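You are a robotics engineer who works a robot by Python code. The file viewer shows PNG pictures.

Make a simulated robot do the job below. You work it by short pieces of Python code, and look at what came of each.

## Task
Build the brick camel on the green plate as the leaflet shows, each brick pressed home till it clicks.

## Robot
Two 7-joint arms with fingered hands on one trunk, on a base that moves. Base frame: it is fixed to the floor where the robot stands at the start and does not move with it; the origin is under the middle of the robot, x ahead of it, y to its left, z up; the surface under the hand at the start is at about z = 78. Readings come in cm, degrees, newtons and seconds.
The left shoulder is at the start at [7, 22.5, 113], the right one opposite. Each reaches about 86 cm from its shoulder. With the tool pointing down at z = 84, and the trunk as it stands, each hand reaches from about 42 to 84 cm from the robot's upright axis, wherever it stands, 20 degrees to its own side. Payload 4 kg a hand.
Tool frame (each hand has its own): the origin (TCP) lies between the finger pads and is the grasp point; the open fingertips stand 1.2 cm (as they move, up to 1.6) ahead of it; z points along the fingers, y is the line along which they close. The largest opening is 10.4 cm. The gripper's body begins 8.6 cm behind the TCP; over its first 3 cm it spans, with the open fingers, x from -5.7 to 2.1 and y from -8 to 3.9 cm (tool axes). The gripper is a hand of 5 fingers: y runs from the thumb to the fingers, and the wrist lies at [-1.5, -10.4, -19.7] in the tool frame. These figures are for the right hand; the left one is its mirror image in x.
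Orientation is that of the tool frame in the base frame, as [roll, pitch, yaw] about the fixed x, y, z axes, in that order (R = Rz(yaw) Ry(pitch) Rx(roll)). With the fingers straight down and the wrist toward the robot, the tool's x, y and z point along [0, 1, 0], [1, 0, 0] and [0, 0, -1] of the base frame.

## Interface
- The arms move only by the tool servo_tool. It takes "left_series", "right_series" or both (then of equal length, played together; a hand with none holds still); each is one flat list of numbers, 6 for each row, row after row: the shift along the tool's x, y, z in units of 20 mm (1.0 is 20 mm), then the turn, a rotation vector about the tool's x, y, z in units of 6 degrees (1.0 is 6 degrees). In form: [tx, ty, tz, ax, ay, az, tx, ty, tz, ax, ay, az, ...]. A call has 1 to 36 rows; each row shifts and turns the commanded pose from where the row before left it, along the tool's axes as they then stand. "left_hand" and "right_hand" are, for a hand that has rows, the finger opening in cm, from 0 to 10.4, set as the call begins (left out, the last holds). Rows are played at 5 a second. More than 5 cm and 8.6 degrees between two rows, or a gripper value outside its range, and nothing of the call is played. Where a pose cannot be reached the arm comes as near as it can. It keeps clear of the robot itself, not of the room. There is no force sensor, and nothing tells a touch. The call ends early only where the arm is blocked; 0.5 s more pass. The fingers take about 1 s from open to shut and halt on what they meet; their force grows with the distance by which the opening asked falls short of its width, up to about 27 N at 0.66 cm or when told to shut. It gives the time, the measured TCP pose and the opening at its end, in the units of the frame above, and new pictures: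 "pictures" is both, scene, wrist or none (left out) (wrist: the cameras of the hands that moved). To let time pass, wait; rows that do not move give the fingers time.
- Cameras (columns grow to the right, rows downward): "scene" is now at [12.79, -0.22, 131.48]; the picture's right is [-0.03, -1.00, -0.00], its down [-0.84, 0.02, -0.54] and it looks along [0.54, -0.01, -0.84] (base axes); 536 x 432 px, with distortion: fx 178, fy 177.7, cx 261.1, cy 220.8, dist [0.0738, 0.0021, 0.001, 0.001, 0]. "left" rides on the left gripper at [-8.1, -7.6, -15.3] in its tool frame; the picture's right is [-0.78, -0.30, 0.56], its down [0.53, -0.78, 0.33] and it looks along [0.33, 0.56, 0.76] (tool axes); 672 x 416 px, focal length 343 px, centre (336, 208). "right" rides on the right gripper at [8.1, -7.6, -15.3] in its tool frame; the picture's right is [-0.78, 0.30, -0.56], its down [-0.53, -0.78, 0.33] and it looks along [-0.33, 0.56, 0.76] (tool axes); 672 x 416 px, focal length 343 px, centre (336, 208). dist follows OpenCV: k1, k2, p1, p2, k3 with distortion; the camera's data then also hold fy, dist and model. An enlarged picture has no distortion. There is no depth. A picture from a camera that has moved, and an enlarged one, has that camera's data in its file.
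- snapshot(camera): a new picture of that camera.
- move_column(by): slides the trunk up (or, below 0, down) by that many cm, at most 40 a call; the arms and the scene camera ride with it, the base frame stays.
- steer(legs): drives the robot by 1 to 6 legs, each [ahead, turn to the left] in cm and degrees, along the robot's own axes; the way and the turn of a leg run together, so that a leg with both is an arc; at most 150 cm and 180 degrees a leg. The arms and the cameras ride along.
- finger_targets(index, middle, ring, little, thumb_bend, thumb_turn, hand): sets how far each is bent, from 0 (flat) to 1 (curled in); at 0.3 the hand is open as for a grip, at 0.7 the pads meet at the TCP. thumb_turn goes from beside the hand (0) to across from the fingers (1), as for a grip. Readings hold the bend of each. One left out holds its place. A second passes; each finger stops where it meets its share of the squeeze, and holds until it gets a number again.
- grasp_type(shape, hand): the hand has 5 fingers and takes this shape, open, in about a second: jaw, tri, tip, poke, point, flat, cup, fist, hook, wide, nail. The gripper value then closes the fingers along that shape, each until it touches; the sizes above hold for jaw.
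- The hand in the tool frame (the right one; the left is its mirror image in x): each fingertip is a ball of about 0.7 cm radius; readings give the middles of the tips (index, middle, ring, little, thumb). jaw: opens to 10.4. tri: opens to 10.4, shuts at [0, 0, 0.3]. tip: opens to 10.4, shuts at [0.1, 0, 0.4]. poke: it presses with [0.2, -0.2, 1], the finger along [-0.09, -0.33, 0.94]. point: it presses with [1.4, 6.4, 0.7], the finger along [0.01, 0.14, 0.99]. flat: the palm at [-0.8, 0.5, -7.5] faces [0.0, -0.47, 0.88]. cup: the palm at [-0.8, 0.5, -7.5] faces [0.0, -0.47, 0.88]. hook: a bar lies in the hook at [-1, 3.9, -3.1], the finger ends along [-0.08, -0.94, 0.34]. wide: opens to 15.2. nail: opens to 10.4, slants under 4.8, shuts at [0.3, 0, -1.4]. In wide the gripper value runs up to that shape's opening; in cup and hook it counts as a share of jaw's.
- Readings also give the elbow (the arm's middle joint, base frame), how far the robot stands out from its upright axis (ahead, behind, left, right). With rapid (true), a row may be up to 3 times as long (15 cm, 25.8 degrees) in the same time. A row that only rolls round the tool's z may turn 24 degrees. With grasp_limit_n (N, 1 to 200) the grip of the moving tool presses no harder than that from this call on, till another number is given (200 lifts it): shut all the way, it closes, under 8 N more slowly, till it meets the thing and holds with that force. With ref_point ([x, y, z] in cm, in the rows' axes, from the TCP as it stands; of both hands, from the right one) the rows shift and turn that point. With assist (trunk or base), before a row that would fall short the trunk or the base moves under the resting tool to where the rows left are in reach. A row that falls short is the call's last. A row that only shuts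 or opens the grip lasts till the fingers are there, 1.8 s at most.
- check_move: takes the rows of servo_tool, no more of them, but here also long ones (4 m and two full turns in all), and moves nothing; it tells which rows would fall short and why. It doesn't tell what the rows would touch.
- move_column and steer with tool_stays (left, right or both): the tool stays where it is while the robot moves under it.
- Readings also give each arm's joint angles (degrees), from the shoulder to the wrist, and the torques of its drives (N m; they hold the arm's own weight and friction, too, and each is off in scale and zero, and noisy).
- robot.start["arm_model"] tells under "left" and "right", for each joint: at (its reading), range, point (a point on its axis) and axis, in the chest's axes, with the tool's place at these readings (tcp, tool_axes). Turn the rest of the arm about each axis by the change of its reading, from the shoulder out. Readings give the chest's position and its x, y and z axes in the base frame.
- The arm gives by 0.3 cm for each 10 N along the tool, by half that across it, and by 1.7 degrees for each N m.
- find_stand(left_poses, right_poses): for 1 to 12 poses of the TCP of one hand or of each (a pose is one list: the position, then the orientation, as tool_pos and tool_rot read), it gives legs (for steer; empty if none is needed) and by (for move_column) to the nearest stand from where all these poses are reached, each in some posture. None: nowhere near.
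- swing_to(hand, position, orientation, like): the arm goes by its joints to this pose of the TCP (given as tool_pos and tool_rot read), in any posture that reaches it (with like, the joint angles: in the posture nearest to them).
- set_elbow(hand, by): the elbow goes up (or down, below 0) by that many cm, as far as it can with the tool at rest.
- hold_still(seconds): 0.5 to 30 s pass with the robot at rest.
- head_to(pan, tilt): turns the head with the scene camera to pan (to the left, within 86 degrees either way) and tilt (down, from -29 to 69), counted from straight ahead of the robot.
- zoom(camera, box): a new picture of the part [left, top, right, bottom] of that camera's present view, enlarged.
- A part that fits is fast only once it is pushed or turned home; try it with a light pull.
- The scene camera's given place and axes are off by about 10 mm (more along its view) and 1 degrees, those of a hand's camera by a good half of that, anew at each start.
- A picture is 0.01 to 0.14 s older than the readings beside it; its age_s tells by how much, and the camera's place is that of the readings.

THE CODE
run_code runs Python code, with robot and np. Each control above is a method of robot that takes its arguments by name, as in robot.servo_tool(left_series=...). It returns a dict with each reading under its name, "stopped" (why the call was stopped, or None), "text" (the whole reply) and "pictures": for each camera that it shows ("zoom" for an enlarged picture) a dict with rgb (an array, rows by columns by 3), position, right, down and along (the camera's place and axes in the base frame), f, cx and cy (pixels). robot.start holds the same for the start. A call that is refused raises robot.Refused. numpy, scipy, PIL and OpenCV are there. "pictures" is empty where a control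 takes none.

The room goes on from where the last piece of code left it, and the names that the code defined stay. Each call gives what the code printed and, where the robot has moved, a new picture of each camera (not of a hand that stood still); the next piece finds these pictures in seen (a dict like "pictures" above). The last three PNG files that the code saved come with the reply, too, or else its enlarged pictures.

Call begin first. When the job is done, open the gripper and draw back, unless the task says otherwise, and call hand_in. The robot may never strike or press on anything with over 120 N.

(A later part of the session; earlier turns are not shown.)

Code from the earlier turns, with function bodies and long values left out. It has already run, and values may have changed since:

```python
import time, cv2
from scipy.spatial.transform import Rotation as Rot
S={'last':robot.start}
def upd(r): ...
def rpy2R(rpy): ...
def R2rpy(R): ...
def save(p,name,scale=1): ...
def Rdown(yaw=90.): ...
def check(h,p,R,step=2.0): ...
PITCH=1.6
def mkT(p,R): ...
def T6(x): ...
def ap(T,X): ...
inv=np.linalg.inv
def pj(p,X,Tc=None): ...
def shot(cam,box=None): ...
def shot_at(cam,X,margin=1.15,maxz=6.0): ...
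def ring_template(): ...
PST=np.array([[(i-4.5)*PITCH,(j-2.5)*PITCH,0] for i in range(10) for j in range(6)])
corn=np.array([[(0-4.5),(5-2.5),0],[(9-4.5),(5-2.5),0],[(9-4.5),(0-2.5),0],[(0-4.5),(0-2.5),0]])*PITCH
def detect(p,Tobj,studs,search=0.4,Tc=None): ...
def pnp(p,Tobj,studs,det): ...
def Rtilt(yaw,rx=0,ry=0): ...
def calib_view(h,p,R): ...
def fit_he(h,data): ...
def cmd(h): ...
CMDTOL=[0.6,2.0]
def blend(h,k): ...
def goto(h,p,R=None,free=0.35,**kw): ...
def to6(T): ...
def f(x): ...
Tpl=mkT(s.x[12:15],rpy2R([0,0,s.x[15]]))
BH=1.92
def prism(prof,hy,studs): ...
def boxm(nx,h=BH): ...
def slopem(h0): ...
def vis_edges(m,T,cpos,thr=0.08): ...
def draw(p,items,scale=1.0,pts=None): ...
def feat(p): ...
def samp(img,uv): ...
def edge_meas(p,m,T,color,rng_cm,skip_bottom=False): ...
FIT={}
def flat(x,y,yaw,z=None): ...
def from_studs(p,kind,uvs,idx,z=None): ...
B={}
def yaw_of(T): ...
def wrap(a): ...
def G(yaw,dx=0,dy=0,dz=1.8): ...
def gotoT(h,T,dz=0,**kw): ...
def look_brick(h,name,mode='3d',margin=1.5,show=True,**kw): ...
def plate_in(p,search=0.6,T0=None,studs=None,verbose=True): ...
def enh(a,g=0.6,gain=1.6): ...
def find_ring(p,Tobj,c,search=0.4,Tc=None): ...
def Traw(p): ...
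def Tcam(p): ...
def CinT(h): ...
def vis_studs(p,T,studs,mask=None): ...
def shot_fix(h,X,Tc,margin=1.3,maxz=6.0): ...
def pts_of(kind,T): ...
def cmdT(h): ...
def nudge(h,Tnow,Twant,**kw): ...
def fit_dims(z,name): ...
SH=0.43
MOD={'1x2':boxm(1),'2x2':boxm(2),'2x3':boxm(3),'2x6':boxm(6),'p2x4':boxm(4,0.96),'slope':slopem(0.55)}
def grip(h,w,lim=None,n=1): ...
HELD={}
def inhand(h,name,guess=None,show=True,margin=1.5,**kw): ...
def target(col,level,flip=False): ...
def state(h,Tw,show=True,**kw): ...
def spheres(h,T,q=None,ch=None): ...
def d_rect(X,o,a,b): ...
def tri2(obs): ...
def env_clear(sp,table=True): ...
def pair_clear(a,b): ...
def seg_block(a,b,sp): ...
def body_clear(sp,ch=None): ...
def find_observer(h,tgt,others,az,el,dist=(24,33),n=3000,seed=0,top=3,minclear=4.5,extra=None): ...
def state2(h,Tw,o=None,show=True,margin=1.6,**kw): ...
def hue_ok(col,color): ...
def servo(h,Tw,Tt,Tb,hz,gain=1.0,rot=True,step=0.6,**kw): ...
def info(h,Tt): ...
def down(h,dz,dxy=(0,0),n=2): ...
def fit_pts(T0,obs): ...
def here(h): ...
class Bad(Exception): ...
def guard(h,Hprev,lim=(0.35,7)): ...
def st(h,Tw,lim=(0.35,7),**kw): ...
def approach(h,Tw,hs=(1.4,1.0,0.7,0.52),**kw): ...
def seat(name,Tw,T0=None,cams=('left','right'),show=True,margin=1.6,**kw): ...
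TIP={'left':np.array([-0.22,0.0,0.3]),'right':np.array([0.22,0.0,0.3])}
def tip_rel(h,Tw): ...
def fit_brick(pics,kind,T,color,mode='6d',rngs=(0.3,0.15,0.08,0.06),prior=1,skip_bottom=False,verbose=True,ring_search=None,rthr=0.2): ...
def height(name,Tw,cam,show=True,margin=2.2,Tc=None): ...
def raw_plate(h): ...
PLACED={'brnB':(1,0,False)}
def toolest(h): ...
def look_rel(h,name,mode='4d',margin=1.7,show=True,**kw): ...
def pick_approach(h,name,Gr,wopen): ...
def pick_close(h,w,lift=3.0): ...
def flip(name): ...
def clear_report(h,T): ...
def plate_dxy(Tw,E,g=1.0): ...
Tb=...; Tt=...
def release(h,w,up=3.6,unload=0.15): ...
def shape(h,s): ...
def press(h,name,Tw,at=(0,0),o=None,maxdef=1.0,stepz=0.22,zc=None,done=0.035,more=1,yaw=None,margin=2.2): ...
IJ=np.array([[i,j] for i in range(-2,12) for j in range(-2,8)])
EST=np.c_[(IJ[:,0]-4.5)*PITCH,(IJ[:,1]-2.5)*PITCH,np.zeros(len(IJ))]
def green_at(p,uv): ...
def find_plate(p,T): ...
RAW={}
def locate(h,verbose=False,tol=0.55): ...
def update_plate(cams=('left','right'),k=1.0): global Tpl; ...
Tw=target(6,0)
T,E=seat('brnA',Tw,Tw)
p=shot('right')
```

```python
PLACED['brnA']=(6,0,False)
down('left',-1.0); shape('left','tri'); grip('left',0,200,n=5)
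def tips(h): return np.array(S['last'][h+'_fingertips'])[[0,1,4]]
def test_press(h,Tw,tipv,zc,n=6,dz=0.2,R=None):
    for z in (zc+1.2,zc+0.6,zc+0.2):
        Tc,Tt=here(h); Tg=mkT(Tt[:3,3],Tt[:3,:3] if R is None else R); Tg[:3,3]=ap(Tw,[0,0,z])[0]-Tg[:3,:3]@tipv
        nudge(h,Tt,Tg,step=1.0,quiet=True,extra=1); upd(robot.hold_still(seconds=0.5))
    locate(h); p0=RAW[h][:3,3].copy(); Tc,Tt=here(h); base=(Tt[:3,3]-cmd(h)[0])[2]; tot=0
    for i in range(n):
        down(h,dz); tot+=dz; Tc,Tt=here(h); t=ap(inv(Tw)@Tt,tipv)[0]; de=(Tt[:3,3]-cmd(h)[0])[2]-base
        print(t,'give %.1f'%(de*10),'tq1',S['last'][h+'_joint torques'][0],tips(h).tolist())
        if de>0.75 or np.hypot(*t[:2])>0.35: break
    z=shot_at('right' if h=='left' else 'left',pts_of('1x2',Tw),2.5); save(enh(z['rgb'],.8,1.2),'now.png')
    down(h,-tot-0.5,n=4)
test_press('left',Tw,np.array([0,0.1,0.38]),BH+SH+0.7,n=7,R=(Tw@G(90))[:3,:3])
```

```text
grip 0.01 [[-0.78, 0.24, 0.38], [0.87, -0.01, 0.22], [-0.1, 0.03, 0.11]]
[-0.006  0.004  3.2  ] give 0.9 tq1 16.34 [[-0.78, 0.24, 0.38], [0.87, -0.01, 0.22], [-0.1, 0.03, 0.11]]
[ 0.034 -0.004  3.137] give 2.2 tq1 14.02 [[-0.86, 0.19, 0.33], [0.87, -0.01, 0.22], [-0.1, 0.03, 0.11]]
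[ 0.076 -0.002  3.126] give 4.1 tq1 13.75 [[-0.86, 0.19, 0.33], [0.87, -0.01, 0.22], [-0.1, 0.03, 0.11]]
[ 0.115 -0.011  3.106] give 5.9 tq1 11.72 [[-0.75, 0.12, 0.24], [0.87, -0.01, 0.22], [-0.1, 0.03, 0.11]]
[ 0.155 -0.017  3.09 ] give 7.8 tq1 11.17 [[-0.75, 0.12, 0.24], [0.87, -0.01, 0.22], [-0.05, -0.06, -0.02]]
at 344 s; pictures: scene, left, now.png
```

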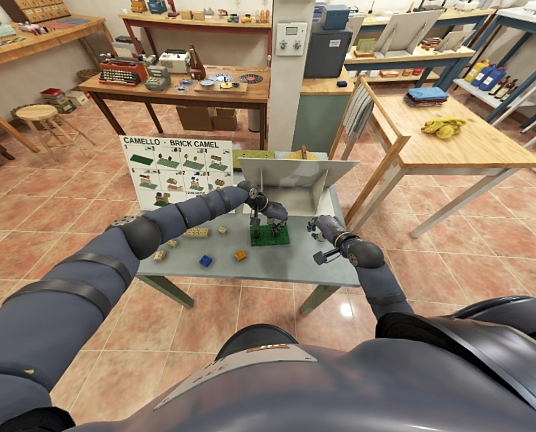

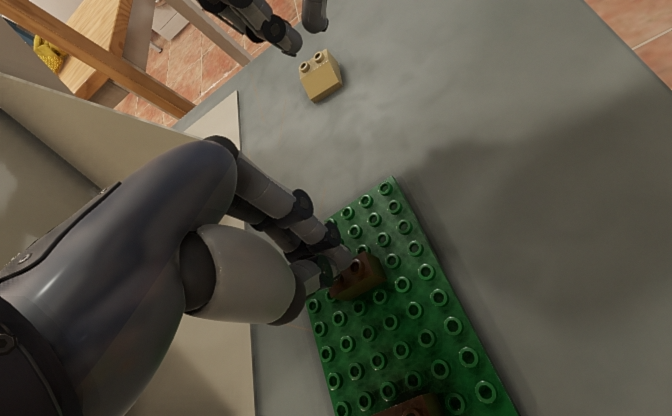

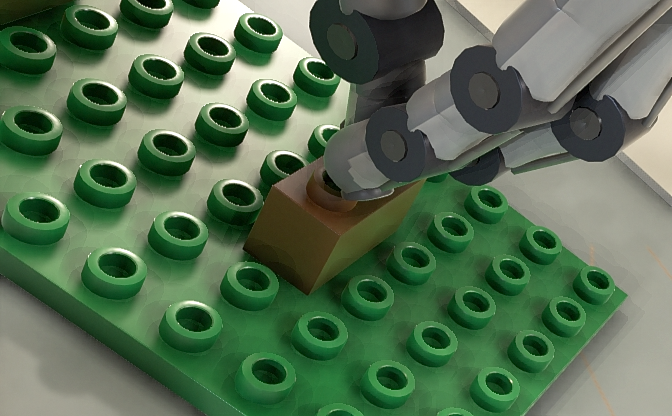

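```python
TIPV=np.array([0,0.12,1.17])   # point under the shut finger tips that meets the stud tops
def press(h,name,Tw,at=(0,0),R=None,maxdef=0.9,mindef=0.4,stepz=0.2,done=0.04,top=None,margin=2.2,o=None,up=2.0,proud=0.36):
    o=o or ('left' if h=='right' else 'right'); m=MOD[B[name][0]]; zc=(m['h']+SH if top is None else top)+proud
    for z in (zc+1.0,zc+0.5,zc+0.15):
        Tc,Tt=here(h); Tg=mkT(Tt[:3,3],Tt[:3,:3] if R is None else R); Tg[:3,3]=ap(Tw,[at[0],at[1],z])[0]-Tg[:3,:3]@TIPV
        d=Tg[:3,3]-Tt[:3,3]
        if z==zc+1.0 and np.hypot(*d[:2])>0.5 and d[2]<0:
            T1=Tg.copy(); T1[2,3]=Tt[2,3]; nudge(h,Tt,T1,step=1.5,quiet=True); Tt=T1
        nudge(h,Tt,Tg,step=0.8,quiet=True,extra=1); upd(robot.hold_still(seconds=0.5))
    Tc,Tt=here(h); base=(Tt[:3,3]-cmd(h)[0])[2]; t=ap(inv(Tw)@Tt,TIPV)[0]; tq0=S['last'][h+'_joint torques'][0]; de=0
    try:
        for i in range(12):
            dxy=(inv(Tpl)@Tw)[:2,:2]@(np.array(at)-t[:2])*0.5 if i<1 else (0,0)
            down(h,stepz,dxy=dxy); Tc,Tt=here(h); t=ap(inv(Tw)@Tt,TIPV)[0]; de=(Tt[:3,3]-cmd(h)[0])[2]-base
            print('tip',t.round(2),'give %.1f'%(de*10),'dtq %.1f'%(S['last'][h+'_joint torques'][0]-tq0),end='')
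            E=height(name,Tw,o,margin=margin); i_=FIT['info']
            if np.abs(E[3:5]).max()>8: print('TILT'); break
            if np.hypot(*(t[:2]-at))>0.45: print('SLID'); break
            if E[2]<done and np.abs(E[3:5]).max()<1.2 and de>mindef: break
            if de>maxdef: print('force limit'); break
    finally:
        down(h,-(max(de,0)+0.3),n=3); p,R_=cmd(h); goto(h,p+[0,0,up],R_,step=1.0,quiet=True,free=0); upd(robot.hold_still(seconds=0.5))
    return E
def settle(h,Tw,Tt,Tb,E,push=0.25,**kw):
    """last steps onto the stud tips"""
    for i in range(4):
        if np.hypot(*E[:2])<0.1 and abs(E[5])<1.5: break
        servo(h,Tw,Tt,Tb,max(E[2],0.55),gain=0.7); Tt,Tb,E=st(h,Tw,**kw)
    else: raise Bad('not aligned')
    down(h,E[2]-0.38,dxy=plate_dxy(Tw,E,0.7)); Tt,Tb,E=st(h,Tw,**kw)
    if np.hypot(*E[:2])>0.1: raise Bad('off the studs')
    for i in range(3):
        down(h,0.14); Tt,Tb,E=st(h,Tw,**kw)
        if E[2]<0.385 or np.hypot(*E[:2])>0.1: break
    info(h,Tt)
    return Tt,Tb,E
p,R=cmd('left'); goto('left',p+[0,0,3],R,quiet=True); CMDTOL[:]=[1.6,4.0]
update_plate(k=0.5)
flip('tanC'); Gr=G(90,dz=1.6); Tg=B['tanC'][2]@Gr; print(R2rpy(Tg[:3,:3])); clear_report('left',Tg)
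gotoT('left',Tg,7,w=3.2)
pick_approach('left','tanC',Gr,3.2)
```

```text
plate [ 36.843 -13.051  78.987] -96.52 spread [0.033 0.062 0.021] moved [-0.142 -0.018] -0.05
[180.      0.     49.394]
ik 0.00 [ 47.  29. -69.  87.  44. -49.  16.] {'s2face': 17.6, 's2back': 8.0, 's1face': 6.1, 'table': 0.2} other 22.8
left at [42.29  5.6  86.75] [180.    0.2  49.4] err [-0.124 -0.107  0.19 ] 0.20 deg w 3.1 q [68.6, 34.7, -90.2, 95.2, 53.4, -45.8, 30.3]
tanC [42.47   5.965 78.034] -40.0 {'rings': [2], 'ring_mm': 0.148, 'edges': [74], 'edge_mm': 0.075, 'inl': 0.97}
tanC [42.48   5.911 78.054] -40.0 {'rings': [2], 'ring_mm': 0.118, 'edges': [88], 'edge_mm': 0.063, 'inl': 1.0}
   off mm [ 0.7  0.3 13.2]
tanC [42.459  5.963 78.046] -40.3 {'rings': [2], 'ring_mm': 0.126, 'edges': [93], 'edge_mm': 0.07, 'inl': 1.0}
   off (tool) mm [-0.5 -1.   0.6] [-0.3  0.1 -0.5]
at 352 s; pictures: scene, left, look.png
```

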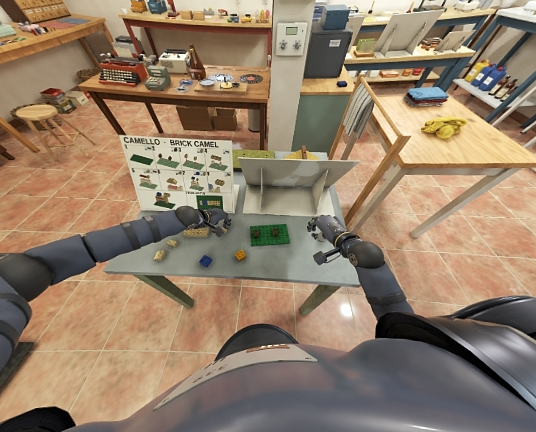

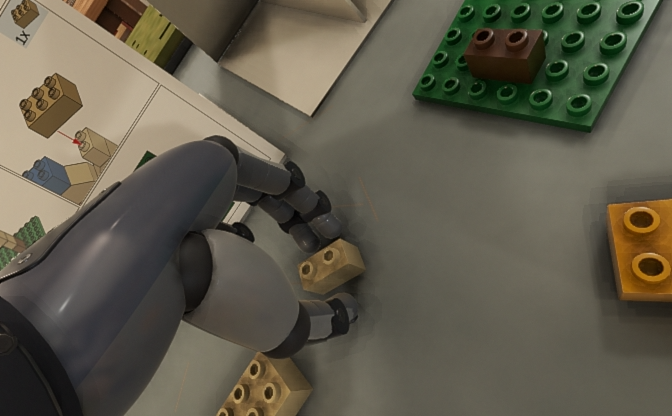

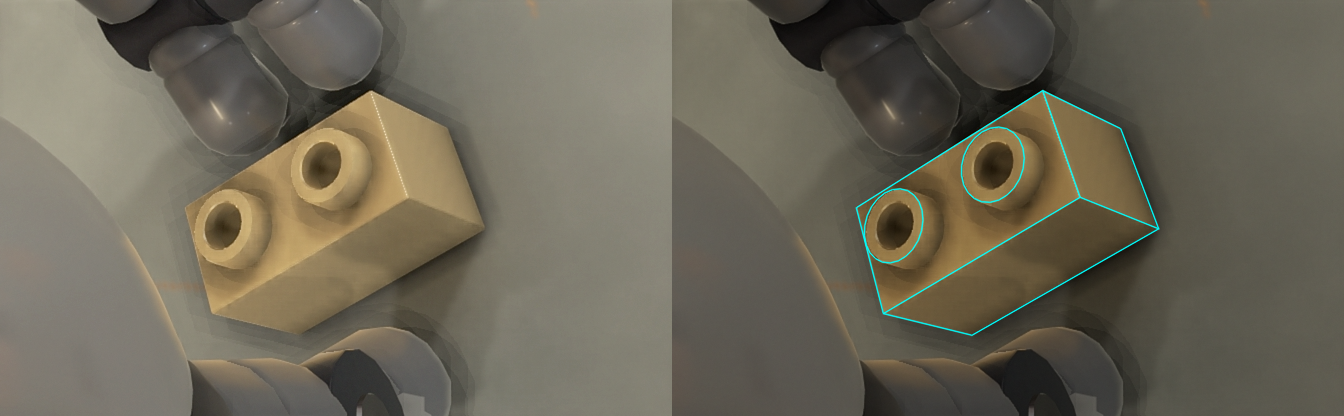

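```python
pick_close('left',1.22,lift=6)
p,R=cmd('right'); goto('right',p+[-0.5,1.0,2.8],R,quiet=True)
Tw=target(1,BH); Tg=Tw@inv(HELD['left'][1]); clear_report('left',Tg)
gotoT('left',Tg,5); gotoT('left',Tg,2.0,step=1.5,extra=1); upd(robot.hold_still(seconds=0.5))
Tt,Tb,E=approach('left',Tw,hs=(1.4,1.0,0.72,0.52))
Tt,Tb,E=settle('left',Tw,Tt,Tb,E)
```

```text
grip 1.15 [[-0.87, 1.19, 0.36], [0.81, 1.33, 0.41], [-0.02, -1.46, 0.29]]
in hand [ 0.063 -0.073  1.554] tilt about x,y: 0.10 -0.02 yaw 90.67 {'rings': [2], 'ring_mm': 0.02, 'edges': [69], 'edge_mm': 0.039, 'inl': 1.0}
in hand [ 0.056 -0.088  1.644] tilt about x,y: 0.09 -1.27 yaw 90.25 {'rings': [2], 'ring_mm': 0.09, 'edges': [69], 'edge_mm': 0.072, 'inl': 1.0}
ik 0.00 [ 59.  12. -79.  70.  86. -56. -50.] {'s2face': 12.2, 's2back': 7.3, 's1face': 13.4, 'table': 2.8} other 13.6
left at [37.56 -7.62 86.98] [180.   -0.9  -6. ] err [ 0.114 -0.068 -0.158] 0.45 deg w 1.13 q [70.7, 14.4, -90.0, 75.4, 97.6, -50.9, -44.6]
left at [37.48 -7.53 84.1 ] [179.9  -1.4  -6.4] err [ 0.034  0.022 -0.038] 0.20 deg w 1.13 q [67.7, 13.5, -90.1, 72.4, 96.8, -49.5, -48.0]
vs seat mm [-0.47  1.93 19.82] deg [ 3.75 -0.36  0.53] | in hand [ 0.17 -0.05  1.69] -0.4 2.4 89.4 {'rings': [2, 2], 'ring_mm': 0.029, 'edges': [66, 62], 'edge_mm': 0.102, 'inl': 0.9}
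vs seat mm [ 0.14 -0.12 14.46] deg [0.04 0.28 0.16] | in hand [ 0.18 -0.06  1.69] -0.2 2.3 89.2 {'rings': [2, 2], 'ring_mm': 0.034, 'edges': [61, 59], 'edge_mm': 0.098, 'inl': 0.92}
vs seat mm [ 0.31 -0.62 10.39] deg [-0.12  0.37  0.07] | in hand [ 0.18 -0.05  1.7 ] -0.1 2.2 89.3 {'rings': [2, 2], 'ring_mm': 0.044, 'edges': [63, 61], 'edge_mm': 0.103, 'inl': 0.9}
vs seat mm [0.69 0.44 7.29] deg [-0.02  0.23  0.04] | in hand [ 0.17 -0.06  1.69] -0.2 2.3 89.3 {'rings': [2, 2], 'ring_mm': 0.046, 'edges': [64, 60], 'edge_mm': 0.107, 'inl': 0.93}
vs seat mm [-1.01  0.29  5.44] deg [-0.08  0.22  0.02] | in hand [ 0.17 -0.06  1.69] -0.2 2.2 89.4 {'rings': [2, 2], 'ring_mm': 0.056, 'edges': [63, 60], 'edge_mm': 0.106, 'inl': 0.92}
vs seat mm [-0.41 -0.46  5.39] deg [-0.2  -0.24  0.06] | in hand [ 0.18 -0.05  1.7 ] -0.2 2.2 89.4 {'rings': [2, 2], 'ring_mm': 0.074, 'edges': [63, 60], 'edge_mm': 0.102, 'inl': 0.91}
vs seat mm [ 0.1  -0.08  3.75] deg [-0.04 -0.26  0.24] | in hand [ 0.18 -0.05  1.68] -0.2 2.3 89.1 {'rings': [2, 2], 'ring_mm': 0.026, 'edges': [63, 60], 'edge_mm': 0.107, 'inl': 0.89}
vs seat mm [ 0.13 -0.01  3.56] deg [-0.01 -0.05  0.04] | in hand [ 0.17 -0.06  1.63] -0.0 2.3 89.3 {'rings': [2, 2], 'ring_mm': 0.046, 'edges': [64, 61], 'edge_mm': 0.107, 'inl': 0.9}
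   tool-cmd mm [0.16 0.35 2.07] [0.14 0.08 0.13] tq [15.64, -0.58, 4.92, 4.55, 0.4, 0.21, -0.05] w 1.1
at 371 s; pictures: scene, right, left, inhand.png, state.png
```

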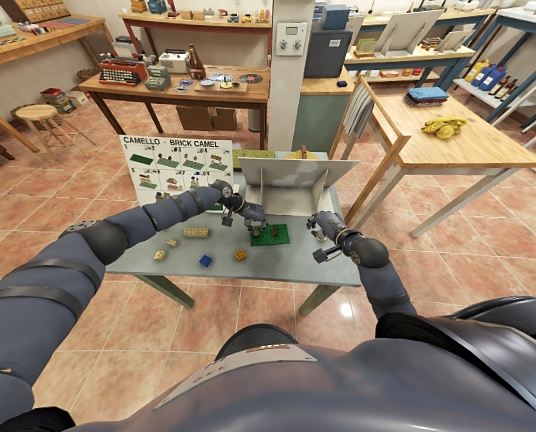

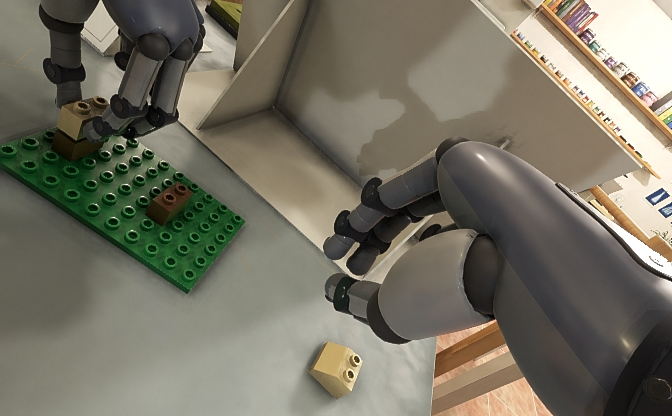

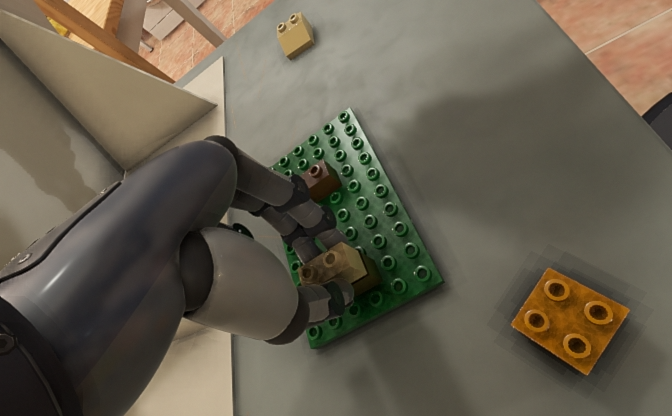

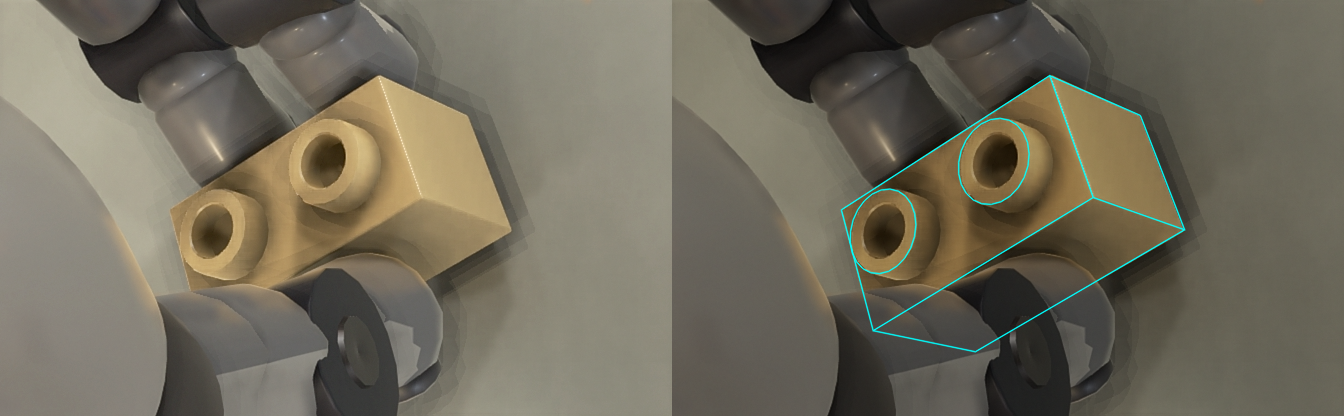

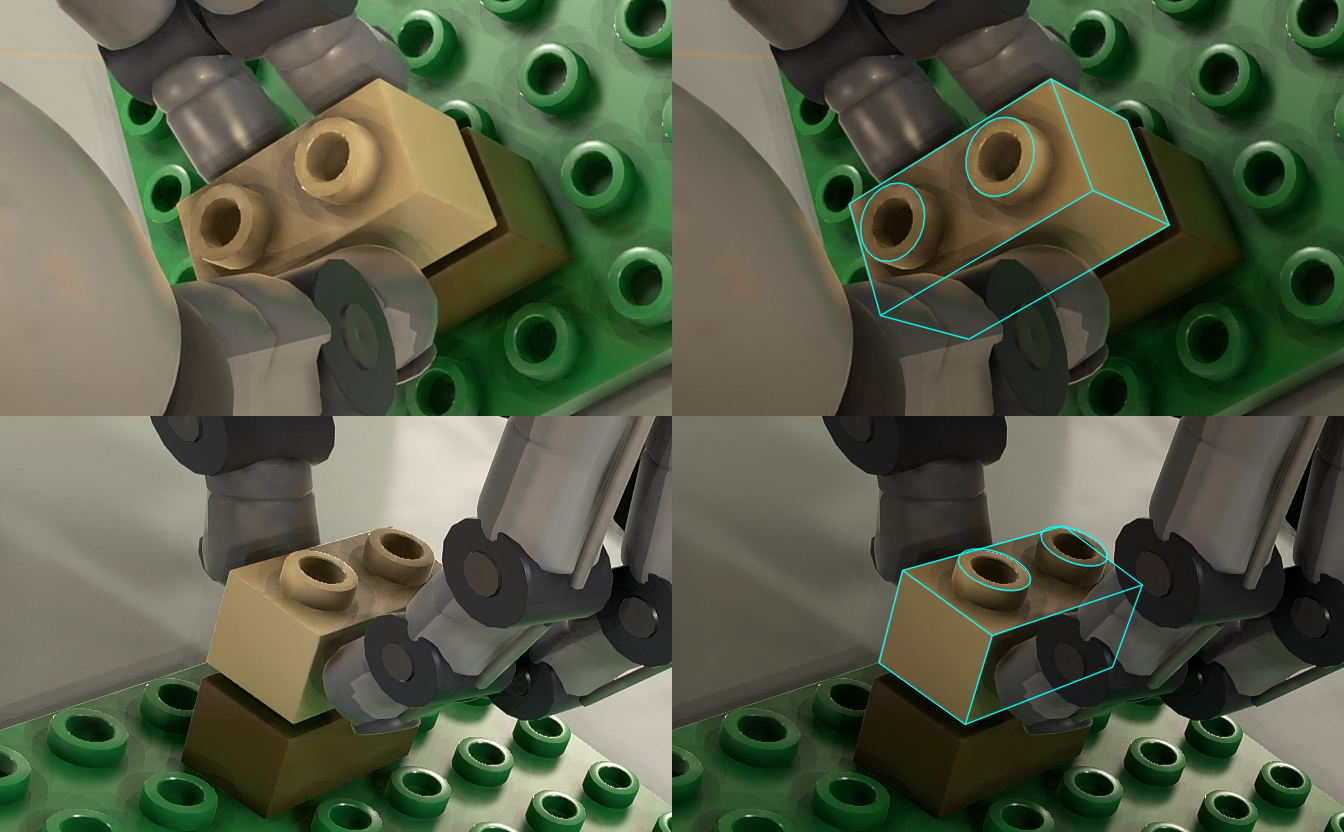

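```python
def finish(h,name,Tw,Tb,wopen,up=3.6,at=(0,0),R=None,**kw):
    release(h,wopen,up=up,unload=0.1)
    T,E=seat(name,Tw,Tb)
    if np.hypot(*E[:2])>0.12 or np.abs(E[3:]).max()>5: raise Bad('shifted on release')
    grip(h,0,200,n=5)
    press(h,name,Tw,at=at,R=R,**kw)
    T,E=seat(name,Tw,Tw); update_plate(k=0.5)
    return E
down('left',0.12); Tt,Tb,E=st('left',Tw,show=False)
RA=lambda:(Tpl@G(90))[:3,:3]
E=finish('left','tanC',Tw,Tb,3.0,R=RA())
```

```text
vs seat mm [0.09 0.04 3.39] deg [ 0.32 -0.45  0.03] | in hand [ 0.18 -0.05  1.42] -0.4 2.6 89.2 {'rings': [2, 2], 'ring_mm': 0.05, 'edges': [68, 61], 'edge_mm': 0.121, 'inl': 0.91}
grip 3.11 [[-0.87, 2.2, 0.46], [0.92, 2.2, 0.45], [0.02, -2.3, 0.34]]
tanC vs seat mm [-0.05  0.01  3.38] deg [0.35 0.2  0.22] {'rings': [2, 2], 'ring_mm': 0.147, 'edges': [71, 85], 'edge_mm': 0.061, 'inl': 0.93}
grip 0.0 [[-0.9, 0.15, 0.32], [0.97, -0.01, 0.18], [0.03, -0.12, -0.02]]
tip [-0.08 -0.06  2.7 ] give 1.1 dtq -1.0   tanC proud mm 3.28 tilt [ 1.25 -1.32] {'rings': [0], 'ring_mm': None, 'edges': [81], 'edge_mm': 0.071, 'inl': 0.95}
tip [-0.03 -0.11  2.63] give 2.4 dtq -1.7   tanC proud mm 2.90 tilt [ 2.7  -0.12] {'rings': [0], 'ring_mm': None, 'edges': [80], 'edge_mm': 0.075, 'inl': 0.99}
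tip [-0.01 -0.24  2.48] give 2.8 dtq -1.8   tanC proud mm 1.90 tilt [5.87 0.48] {'rings': [0], 'ring_mm': None, 'edges': [79], 'edge_mm': 0.123, 'inl': 0.87}
tip [ 0.01 -0.22  2.45] give 4.6 dtq -3.1   tanC proud mm 1.65 tilt [5.22 0.43] {'rings': [0], 'ring_mm': None, 'edges': [79], 'edge_mm': 0.106, 'inl': 0.94}
tip [ 0.04 -0.06  2.37] give 5.7 dtq -4.4   tanC proud mm 0.37 tilt [0.74 0.32] {'rings': [0], 'ring_mm': None, 'edges': [80], 'edge_mm': 0.071, 'inl': 1.0}
tanC vs seat mm [-0.06  0.1   0.26] deg [0.49 0.55 0.2 ] {'rings': [2, 2], 'ring_mm': 0.11, 'edges': [91, 91], 'edge_mm': 0.073, 'inl': 0.97}
plate [ 37.03  -12.997  78.925] -96.76 spread [0.036 0.029 0.042] moved [0.116 0.044] -0.27
at 393 s; pictures: scene, left, state.png
```

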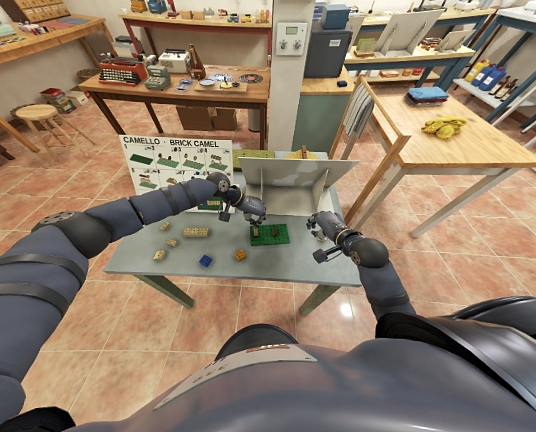

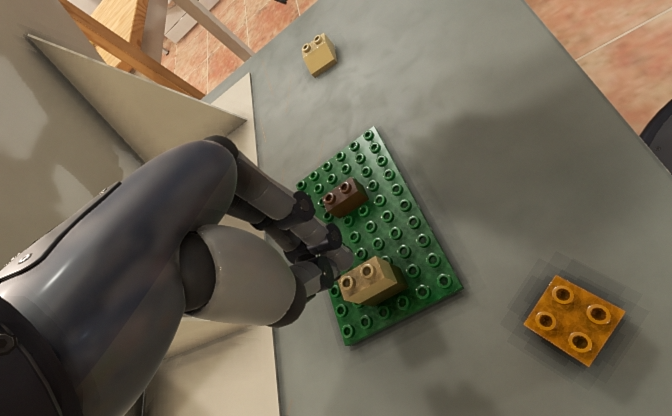

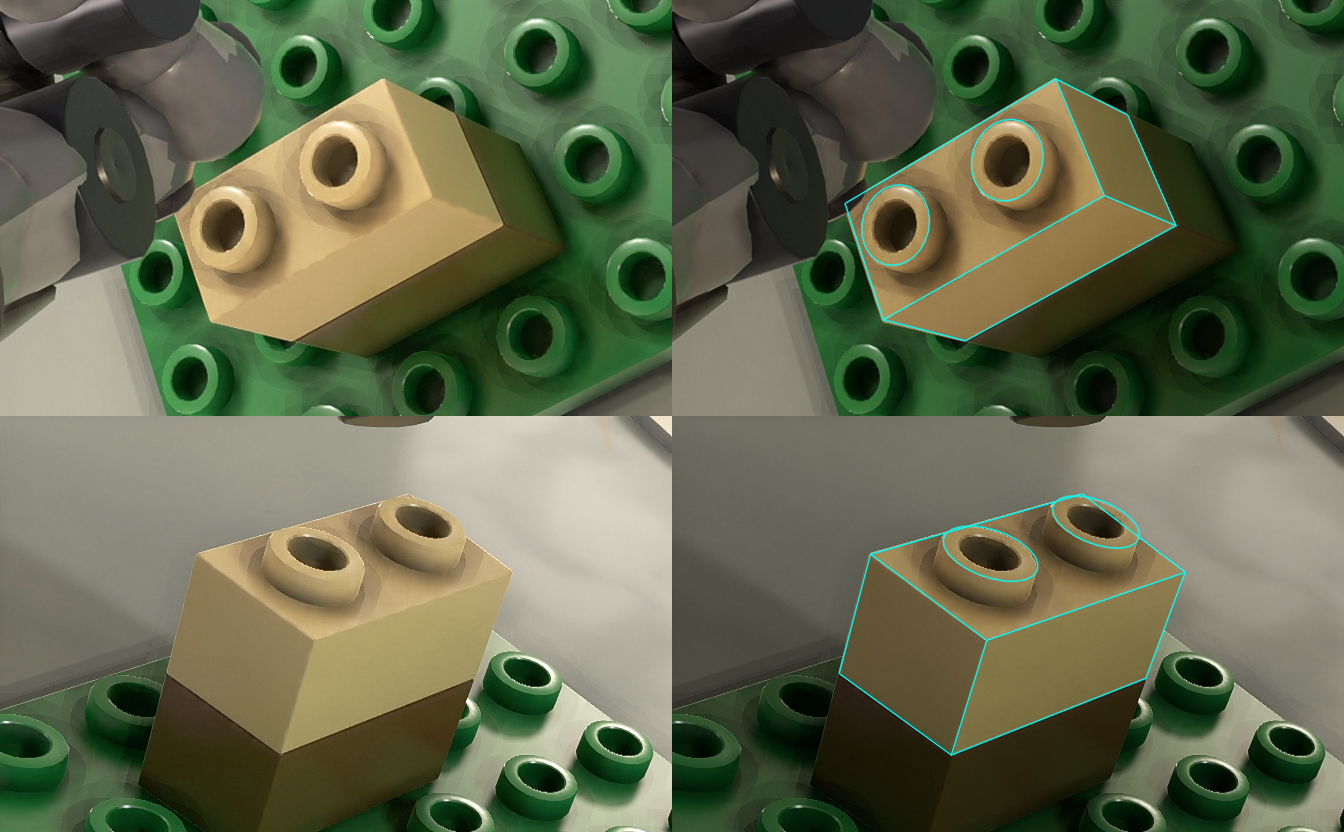

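```python
PLACED['tanC']=(1,BH,False)
RA=lambda h='left':(Tpl@G(90 if h=='left' else -90))[:3,:3]@Rot.from_euler('y',-3.5 if h=='left' else 3.5,degrees=True).as_matrix()
p,R=cmd('left'); goto('left',p+[0,2,3],R,quiet=True)
goto('left',[38,20,90],Rdown(60),w=3.0)
flip('tanA'); Gr=G(90,dz=1.6); Tg=B['tanA'][2]@Gr; print(R2rpy(Tg[:3,:3])); clear_report('left',Tg)
print(check('left',Tg[:3,3]+[0,0,5],Tg[:3,:3]))
```

```text
left at [38.02 19.94 89.97] [-179.8    0.2   59.9] err [ 0.02 -0.06 -0.03] 0.30 deg w 3.0 q [69.2, 59.4, -89.2, 111.9, 53.9, -45.5, 33.7]
[180.      0.    143.148]
ik 0.00 [ 61.  34. -85.  73.  32. -78. 104.] {'s2face': 20.8, 's2back': 18.9, 's1face': 7.3, 'table': 0.2} other 41.0
every row is in reach
left fingertips at the last pose, as now bent (base frame): [[50.9, 30.8, 84.2], [49.6, 31.7, 84.2], [46.5, 30.4, 90.1], [45.6, 31.0, 90.8], [47.6, 27.6, 84.3]]
at 397 s; pictures: scene, left
```

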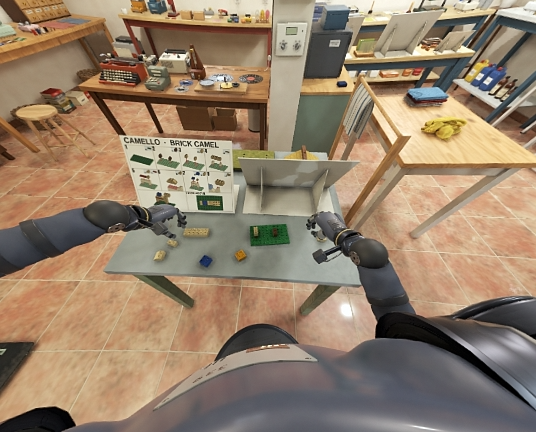

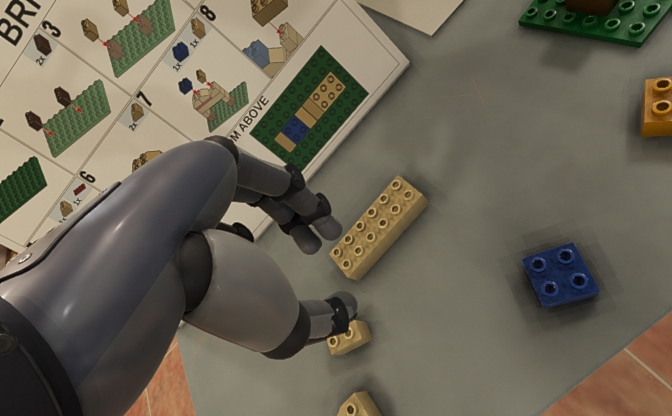

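```python
gotoT('left',Tg,7)
pick_approach('left','tanA',Gr,3.2)
pick_close('left',1.22,lift=7)
```

```text
left at [48.94 29.5  86.61] [179.8   0.1 143.2] err [-0.08   0.097  0.05 ] 0.23 deg w 3.0 q [64.4, 38.4, -80.3, 81.7, 34.1, -86.4, 100.5]
tanA [48.916 29.27  78.054] 53.2 {'rings': [2], 'ring_mm': 0.087, 'edges': [77], 'edge_mm': 0.05, 'inl': 0.97}
tanA [48.937 29.261 78.055] 53.2 {'rings': [2], 'ring_mm': 0.055, 'edges': [85], 'edge_mm': 0.068, 'inl': 1.0}
   off mm [-0.6 -0.1 13.6]
tanA [48.941 29.209 77.992] 53.3 {'rings': [2], 'ring_mm': 0.055, 'edges': [90], 'edge_mm': 0.07, 'inl': 1.0}
   off (tool) mm [ 1.5  0.9 -0.5] [ 0.1  0.3 -0.2]
tanA [48.967 29.27  78.015] 53.1 {'rings': [2], 'ring_mm': 0.067, 'edges': [91], 'edge_mm': 0.065, 'inl': 1.0}
   off (tool) mm [-0.9 -0.1  0.3] [ 0.3 -0.2 -0.3]
grip 1.23 [[-0.88, 1.15, 0.43], [0.88, 1.23, 0.36], [-0.02, -1.59, 0.39]]
in hand [ 0.126 -0.147  1.591] tilt about x,y: 1.30 0.40 yaw 91.75 {'rings': [2], 'ring_mm': 0.036, 'edges': [70], 'edge_mm': 0.062, 'inl': 0.96}
in hand [ 0.083 -0.144  1.57 ] tilt about x,y: -2.44 -0.49 yaw 90.11 {'rings': [2], 'ring_mm': 0.09, 'edges': [67], 'edge_mm': 0.069, 'inl': 0.99}
at 413 s; pictures: scene, left, look.png, inhand.png
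```

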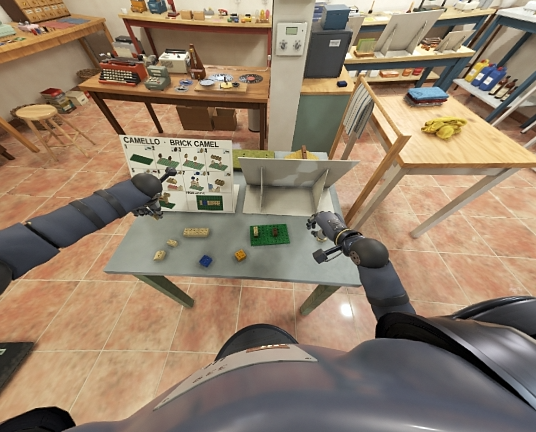

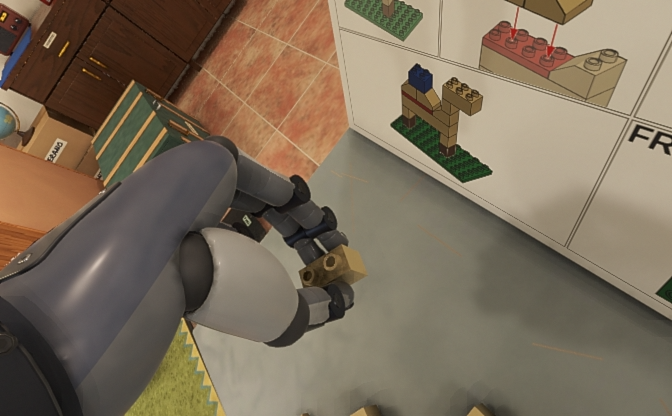

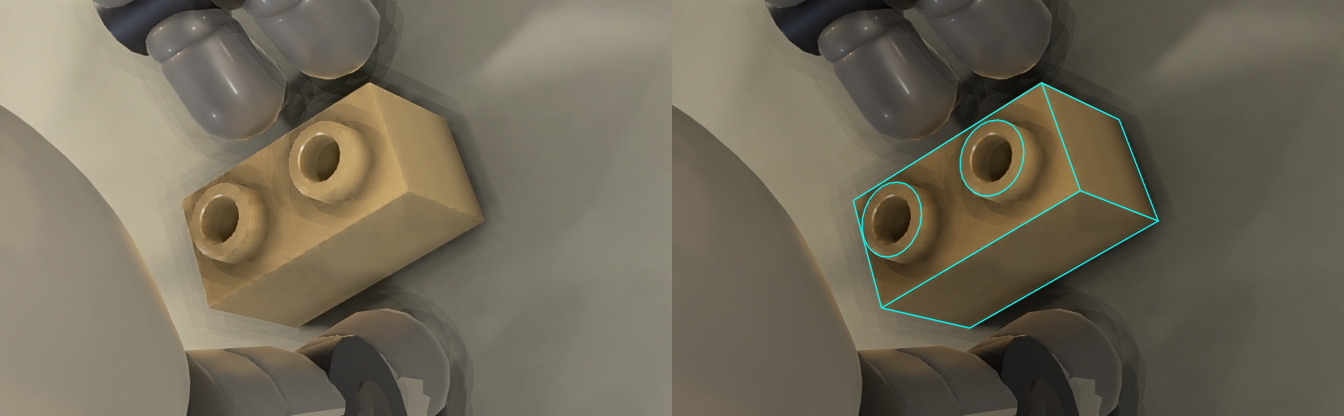

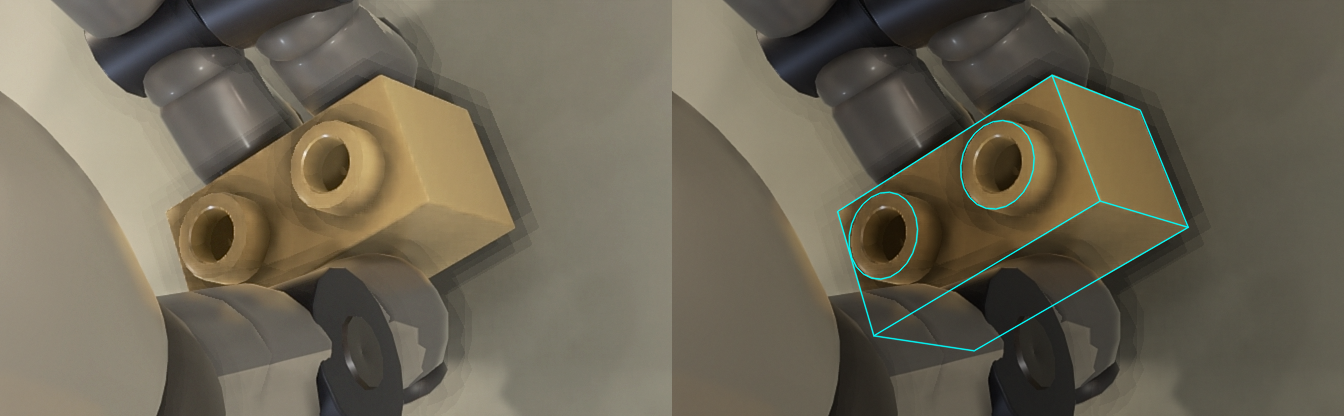

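```python
goto('left',[38,15,90],Rdown(70)); inhand('left','tanA',show=False)
Tw=target(6,BH); Tg=Tw@inv(HELD['left'][1]); clear_report('left',mkT(Tg[:3,3]+[0,0,5],Tg[:3,:3]))
goto('left',[37,0,90],Rdown(25),quiet=True); gotoT('left',Tg,5); inhand('left','tanA',show=False); Tg=Tw@inv(HELD['left'][1]); gotoT('left',Tg,2.0,step=1.5,extra=1); upd(robot.hold_still(seconds=0.5))
Tt,Tb,E=approach('left',Tw,hs=(1.4,1.0,0.72,0.52))
Tt,Tb,E=settle('left',Tw,Tt,Tb,E)
```

```text
left at [37.93 14.78 89.96] [179.8  -0.2  69.9] err [-0.07 -0.22 -0.04] 0.30 deg w 1.08 q [67.1, 50.9, -87.3, 115.0, 40.2, -58.4, 55.5]
in hand [ 0.109 -0.158  1.608] tilt about x,y: -1.78 0.44 yaw 90.09 {'rings': [2], 'ring_mm': 0.01, 'edges': [65], 'edge_mm': 0.065, 'inl': 0.98}
ik 0.00 [ 62.  -1. -75.  64.  81. -63. -41.] {'s2face': 9.9, 's2back': 6.8, 's1face': 19.3, 'table': 7.7} other 5.5
left at [ 36.51 -15.69  87.14] [-178.3    0.2   -6.3] err [-0.065 -0.091  0.042] 0.34 deg w 1.08 q [70.9, 0.5, -90.2, 64.0, 95.4, -52.7, -40.7]
in hand [ 0.1   -0.187  1.603] tilt about x,y: -1.07 -0.05 yaw 90.47 {'rings': [2], 'ring_mm': 0.132, 'edges': [69], 'edge_mm': 0.064, 'inl': 0.96}
left at [ 36.59 -15.35  83.99] [-178.7    0.4   -6.4] err [ 0.019  0.258 -0.104] 0.56 deg w 1.08 q [68.5, 0.0, -91.7, 61.0, 96.7, -50.1, -44.4]
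vs seat mm [-1.37 -0.81 19.2 ] deg [-0.12  0.16  0.07] | in hand [ 0.12 -0.17  1.65] -1.0 0.1 90.3 {'rings': [2, 2], 'ring_mm': 0.073, 'edges': [69, 70], 'edge_mm': 0.085, 'inl': 0.96}
vs seat mm [ 1.29  0.26 14.33] deg [0.38 0.02 0.1 ] | in hand [ 0.13 -0.16  1.65] -1.1 0.1 90.3 {'rings': [2, 2], 'ring_mm': 0.069, 'edges': [68, 71], 'edge_mm': 0.091, 'inl': 0.96}
vs seat mm [-0.8   0.44  9.68] deg [-0.16 -0.39 -0.06] | in hand [ 0.13 -0.16  1.65] -1.1 0.1 90.4 {'rings': [2, 2], 'ring_mm': 0.098, 'edges': [69, 70], 'edge_mm': 0.085, 'inl': 0.95}
vs seat mm [0.54 0.45 6.7 ] deg [-0.1  -0.37 -0.04] | in hand [ 0.13 -0.17  1.65] -1.1 0.2 90.4 {'rings': [2, 2], 'ring_mm': 0.106, 'edges': [69, 71], 'edge_mm': 0.086, 'inl': 0.95}
vs seat mm [-0.49 -0.37  5.6 ] deg [-0.02 -0.43 -0.08] | in hand [ 0.13 -0.16  1.64] -1.2 0.3 90.5 {'rings': [2, 2], 'ring_mm': 0.095, 'edges': [69, 70], 'edge_mm': 0.092, 'inl': 0.96}
vs seat mm [-0.07 -1.79  4.34] deg [ 0.4  -0.31  0.02] | in hand [ 0.14 -0.17  1.64] -1.0 0.7 90.4 {'rings': [2, 2], 'ring_mm': 0.098, 'edges': [69, 71], 'edge_mm': 0.102, 'inl': 0.95}
Traceback (most recent call last):
  File "code67", line 6, in <module>
    Tt,Tb,E=settle('left',Tw,Tt,Tb,E)
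            ~~~~~~^^^^^^^^^^^^^^^^^^^
  File "code62", line 32, in settle
    if np.hypot(*E[:2])>0.1: raise Bad('off the studs')
                             ^^^^^^^^^^^^^^^^^^^^^^^^^^
Bad: off the studs
at 428 s; pictures: scene, left, state.png
```

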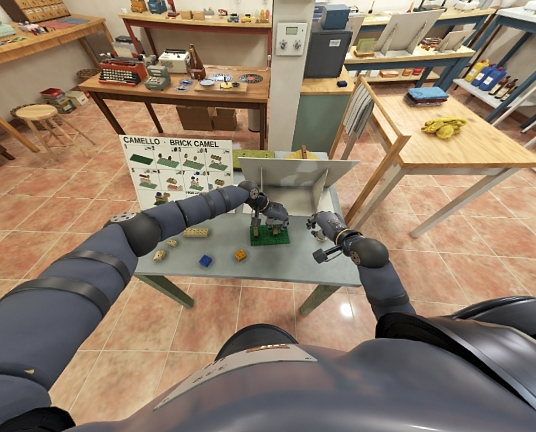

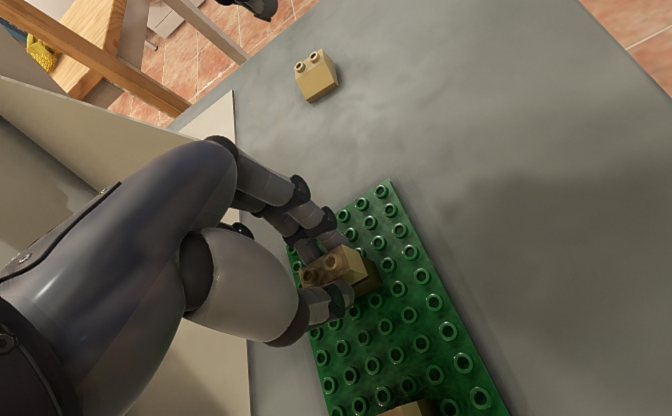

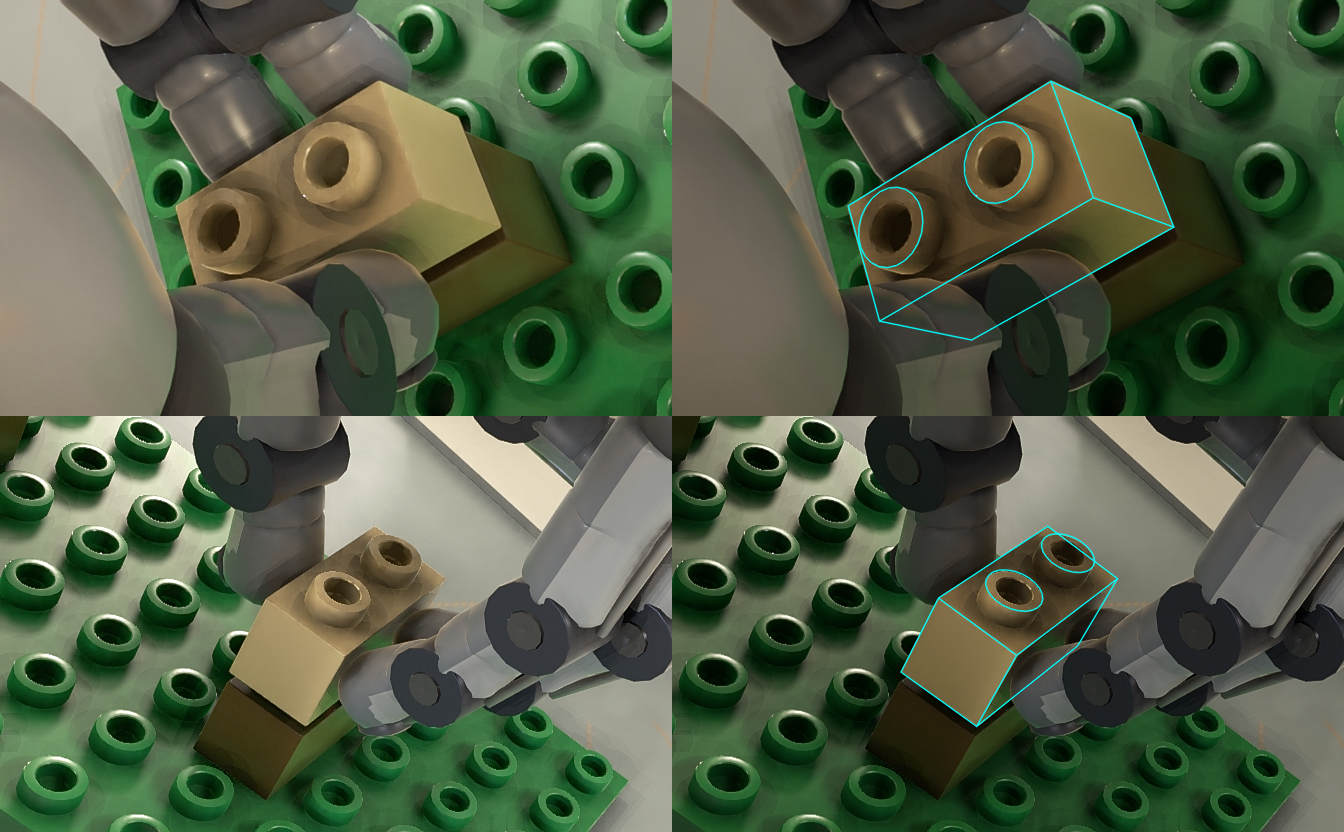

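```python
def settle(h,Tw,Tt,Tb,E,tol=0.085,**kw):
    for k_ in range(5):
        for i in range(5):
            if np.hypot(*E[:2])<0.07 and abs(E[5])<1.2 and E[2]>0.43: break
            servo(h,Tw,Tt,Tb,max(min(E[2],0.6),0.55),gain=0.7); Tt,Tb,E=st(h,Tw,**kw)
        if np.hypot(*E[:2])>0.12: continue
        down(h,E[2]-0.38,dxy=plate_dxy(Tw,E,0.7)); Tt,Tb,E=st(h,Tw,**kw)
        for i in range(4):
            if np.hypot(*E[:2])>tol or E[2]<0.385: break
            down(h,0.13); Tt,Tb,E=st(h,Tw,**kw)
        if np.hypot(*E[:2])<=tol and E[2]<0.40:
            info(h,Tt); return Tt,Tb,E
        down(h,-0.25); Tt,Tb,E=st(h,Tw,**kw)
    raise Bad('not settled')
down('left',-0.2); Tt,Tb,E=st('left',Tw)
Tt,Tb,E=settle('left',Tw,Tt,Tb,E)
down('left',0.12); Tt,Tb,E=st('left',Tw,show=False)
E=finish('left','tanA',Tw,Tb,3.0,R=RA())
```

```text
vs seat mm [ 0.1  -0.69  5.14] deg [-0.03 -0.43 -0.06] | in hand [ 0.13 -0.16  1.64] -1.1 0.2 90.4 {'rings': [2, 2], 'ring_mm': 0.094, 'edges': [69, 70], 'edge_mm': 0.094, 'inl': 0.96}
vs seat mm [-0.09 -1.55  5.06] deg [ 0.03  0.04 -0.05] | in hand [ 0.13 -0.16  1.65] -1.2 0.3 90.4 {'rings': [2, 2], 'ring_mm': 0.086, 'edges': [69, 72], 'edge_mm': 0.099, 'inl': 0.94}
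vs seat mm [0.16 0.54 5.92] deg [-0.01  0.12  0.01] | in hand [ 0.12 -0.17  1.64] -1.1 0.2 90.4 {'rings': [2, 2], 'ring_mm': 0.084, 'edges': [68, 71], 'edge_mm': 0.091, 'inl': 0.95}
vs seat mm [-0.04 -0.07  4.02] deg [-1.68 -1.38 -0.51] | in hand [ 0.08 -0.13  1.6 ] -2.6 -1.4 90.8 {'rings': [2, 2], 'ring_mm': 0.118, 'edges': [69, 72], 'edge_mm': 0.093, 'inl': 0.96}
vs seat mm [ 0.04 -0.14  3.51] deg [-0.69 -0.79 -0.38] | in hand [ 0.1  -0.15  1.52] -2.0 -0.5 90.7 {'rings': [2, 2], 'ring_mm': 0.1, 'edges': [68, 71], 'edge_mm': 0.095, 'inl': 0.97}
   tool-cmd mm [-1.23  0.15 -0.73] [-0.04  0.15 -0.03] tq [15.32, -1.55, 4.4, 4.25, 0.37, 0.22, -0.03] w 1.08
vs seat mm [ 0.06 -0.12  3.42] deg [-0.2   1.33 -0.48] | in hand [ 0.1  -0.22  1.47] 0.1 0.1 90.8 {'rings': [2, 2], 'ring_mm': 0.102, 'edges': [69, 71], 'edge_mm': 0.084, 'inl': 0.96}
grip 2.69 [[-0.9, 2.18, 0.33], [0.8, 2.18, 0.44], [-0.07, -2.33, 0.36]]
tanA vs seat mm [ 0.02 -0.02  3.33] deg [-0.01  1.38 -0.15] {'rings': [2, 2], 'ring_mm': 0.068, 'edges': [70, 89], 'edge_mm': 0.09, 'inl': 0.97}
grip 0.0 [[-0.7, 0.14, 0.28], [1.01, 0.28, 0.4], [0.04, 0.37, 0.01]]
tip [-0.06  0.14  2.73] give 0.1 dtq -0.0   tanA proud mm 3.44 tilt [0.35 1.39] {'rings': [1], 'ring_mm': 0.014, 'edges': [79], 'edge_mm': 0.077, 'inl': 0.92}
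tip [0.05 0.15 2.54] give 0.1 dtq 0.2   tanA proud mm 3.30 tilt [-0.37  1.3 ] {'rings': [1], 'ring_mm': 0.027, 'edges': [76], 'edge_mm': 0.067, 'inl': 0.88}
tip [0.06 0.08 2.46] give 1.4 dtq -1.1   tanA proud mm 3.27 tilt [1.83 1.3 ] {'rings': [0], 'ring_mm': None, 'edges': [74], 'edge_mm': 0.082, 'inl': 0.92}
tip [0.06 0.05 2.27] give 1.5 dtq -1.6   tanA proud mm 2.06 tilt [5.77 0.05] {'rings': [1], 'ring_mm': 0.019, 'edges': [75], 'edge_mm': 0.099, 'inl': 0.97}
tip [0.12 0.02 2.22] give 3.0 dtq -2.8   tanA proud mm 2.07 tilt [6.56 0.09] {'rings': [1], 'ring_mm': 0.079, 'edges': [74], 'edge_mm': 0.093, 'inl': 0.96}
tip [0.12 0.03 2.22] give 4.9 dtq -3.7   tanA proud mm 1.99 tilt [ 6.34 -0.  ] {'rings': [1], 'ring_mm': 0.069, 'edges': [74], 'edge_mm': 0.1, 'inl': 0.96}
tip [0.2  0.04 2.15] give 6.2 dtq -5.1   tanA proud mm 1.60 tilt [5.1  0.05] {'rings': [1], 'ring_mm': 0.075, 'edges': [75], 'edge_mm': 0.083, 'inl': 0.97}
tip [0.3  0.19 2.01] give 6.8 dtq -6.7   tanA proud mm 0.28 tilt [0.61 0.05] {'rings': [1], 'ring_mm': 0.091, 'edges': [76], 'edge_mm': 0.069, 'inl': 0.87}
tanA vs seat mm [-0.02  0.02  0.15] deg [ 0.19 -0.19 -0.19] {'rings': [2, 2], 'ring_mm': 0.023, 'edges': [88, 91], 'edge_mm': 0.114, 'inl': 0.99}
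plate [ 36.797 -12.82   79.023] -96.83 spread [0.041 0.006 0.026] moved [-0.174  0.199] -0.21
at 459 s; pictures: scene, left, state.png
```

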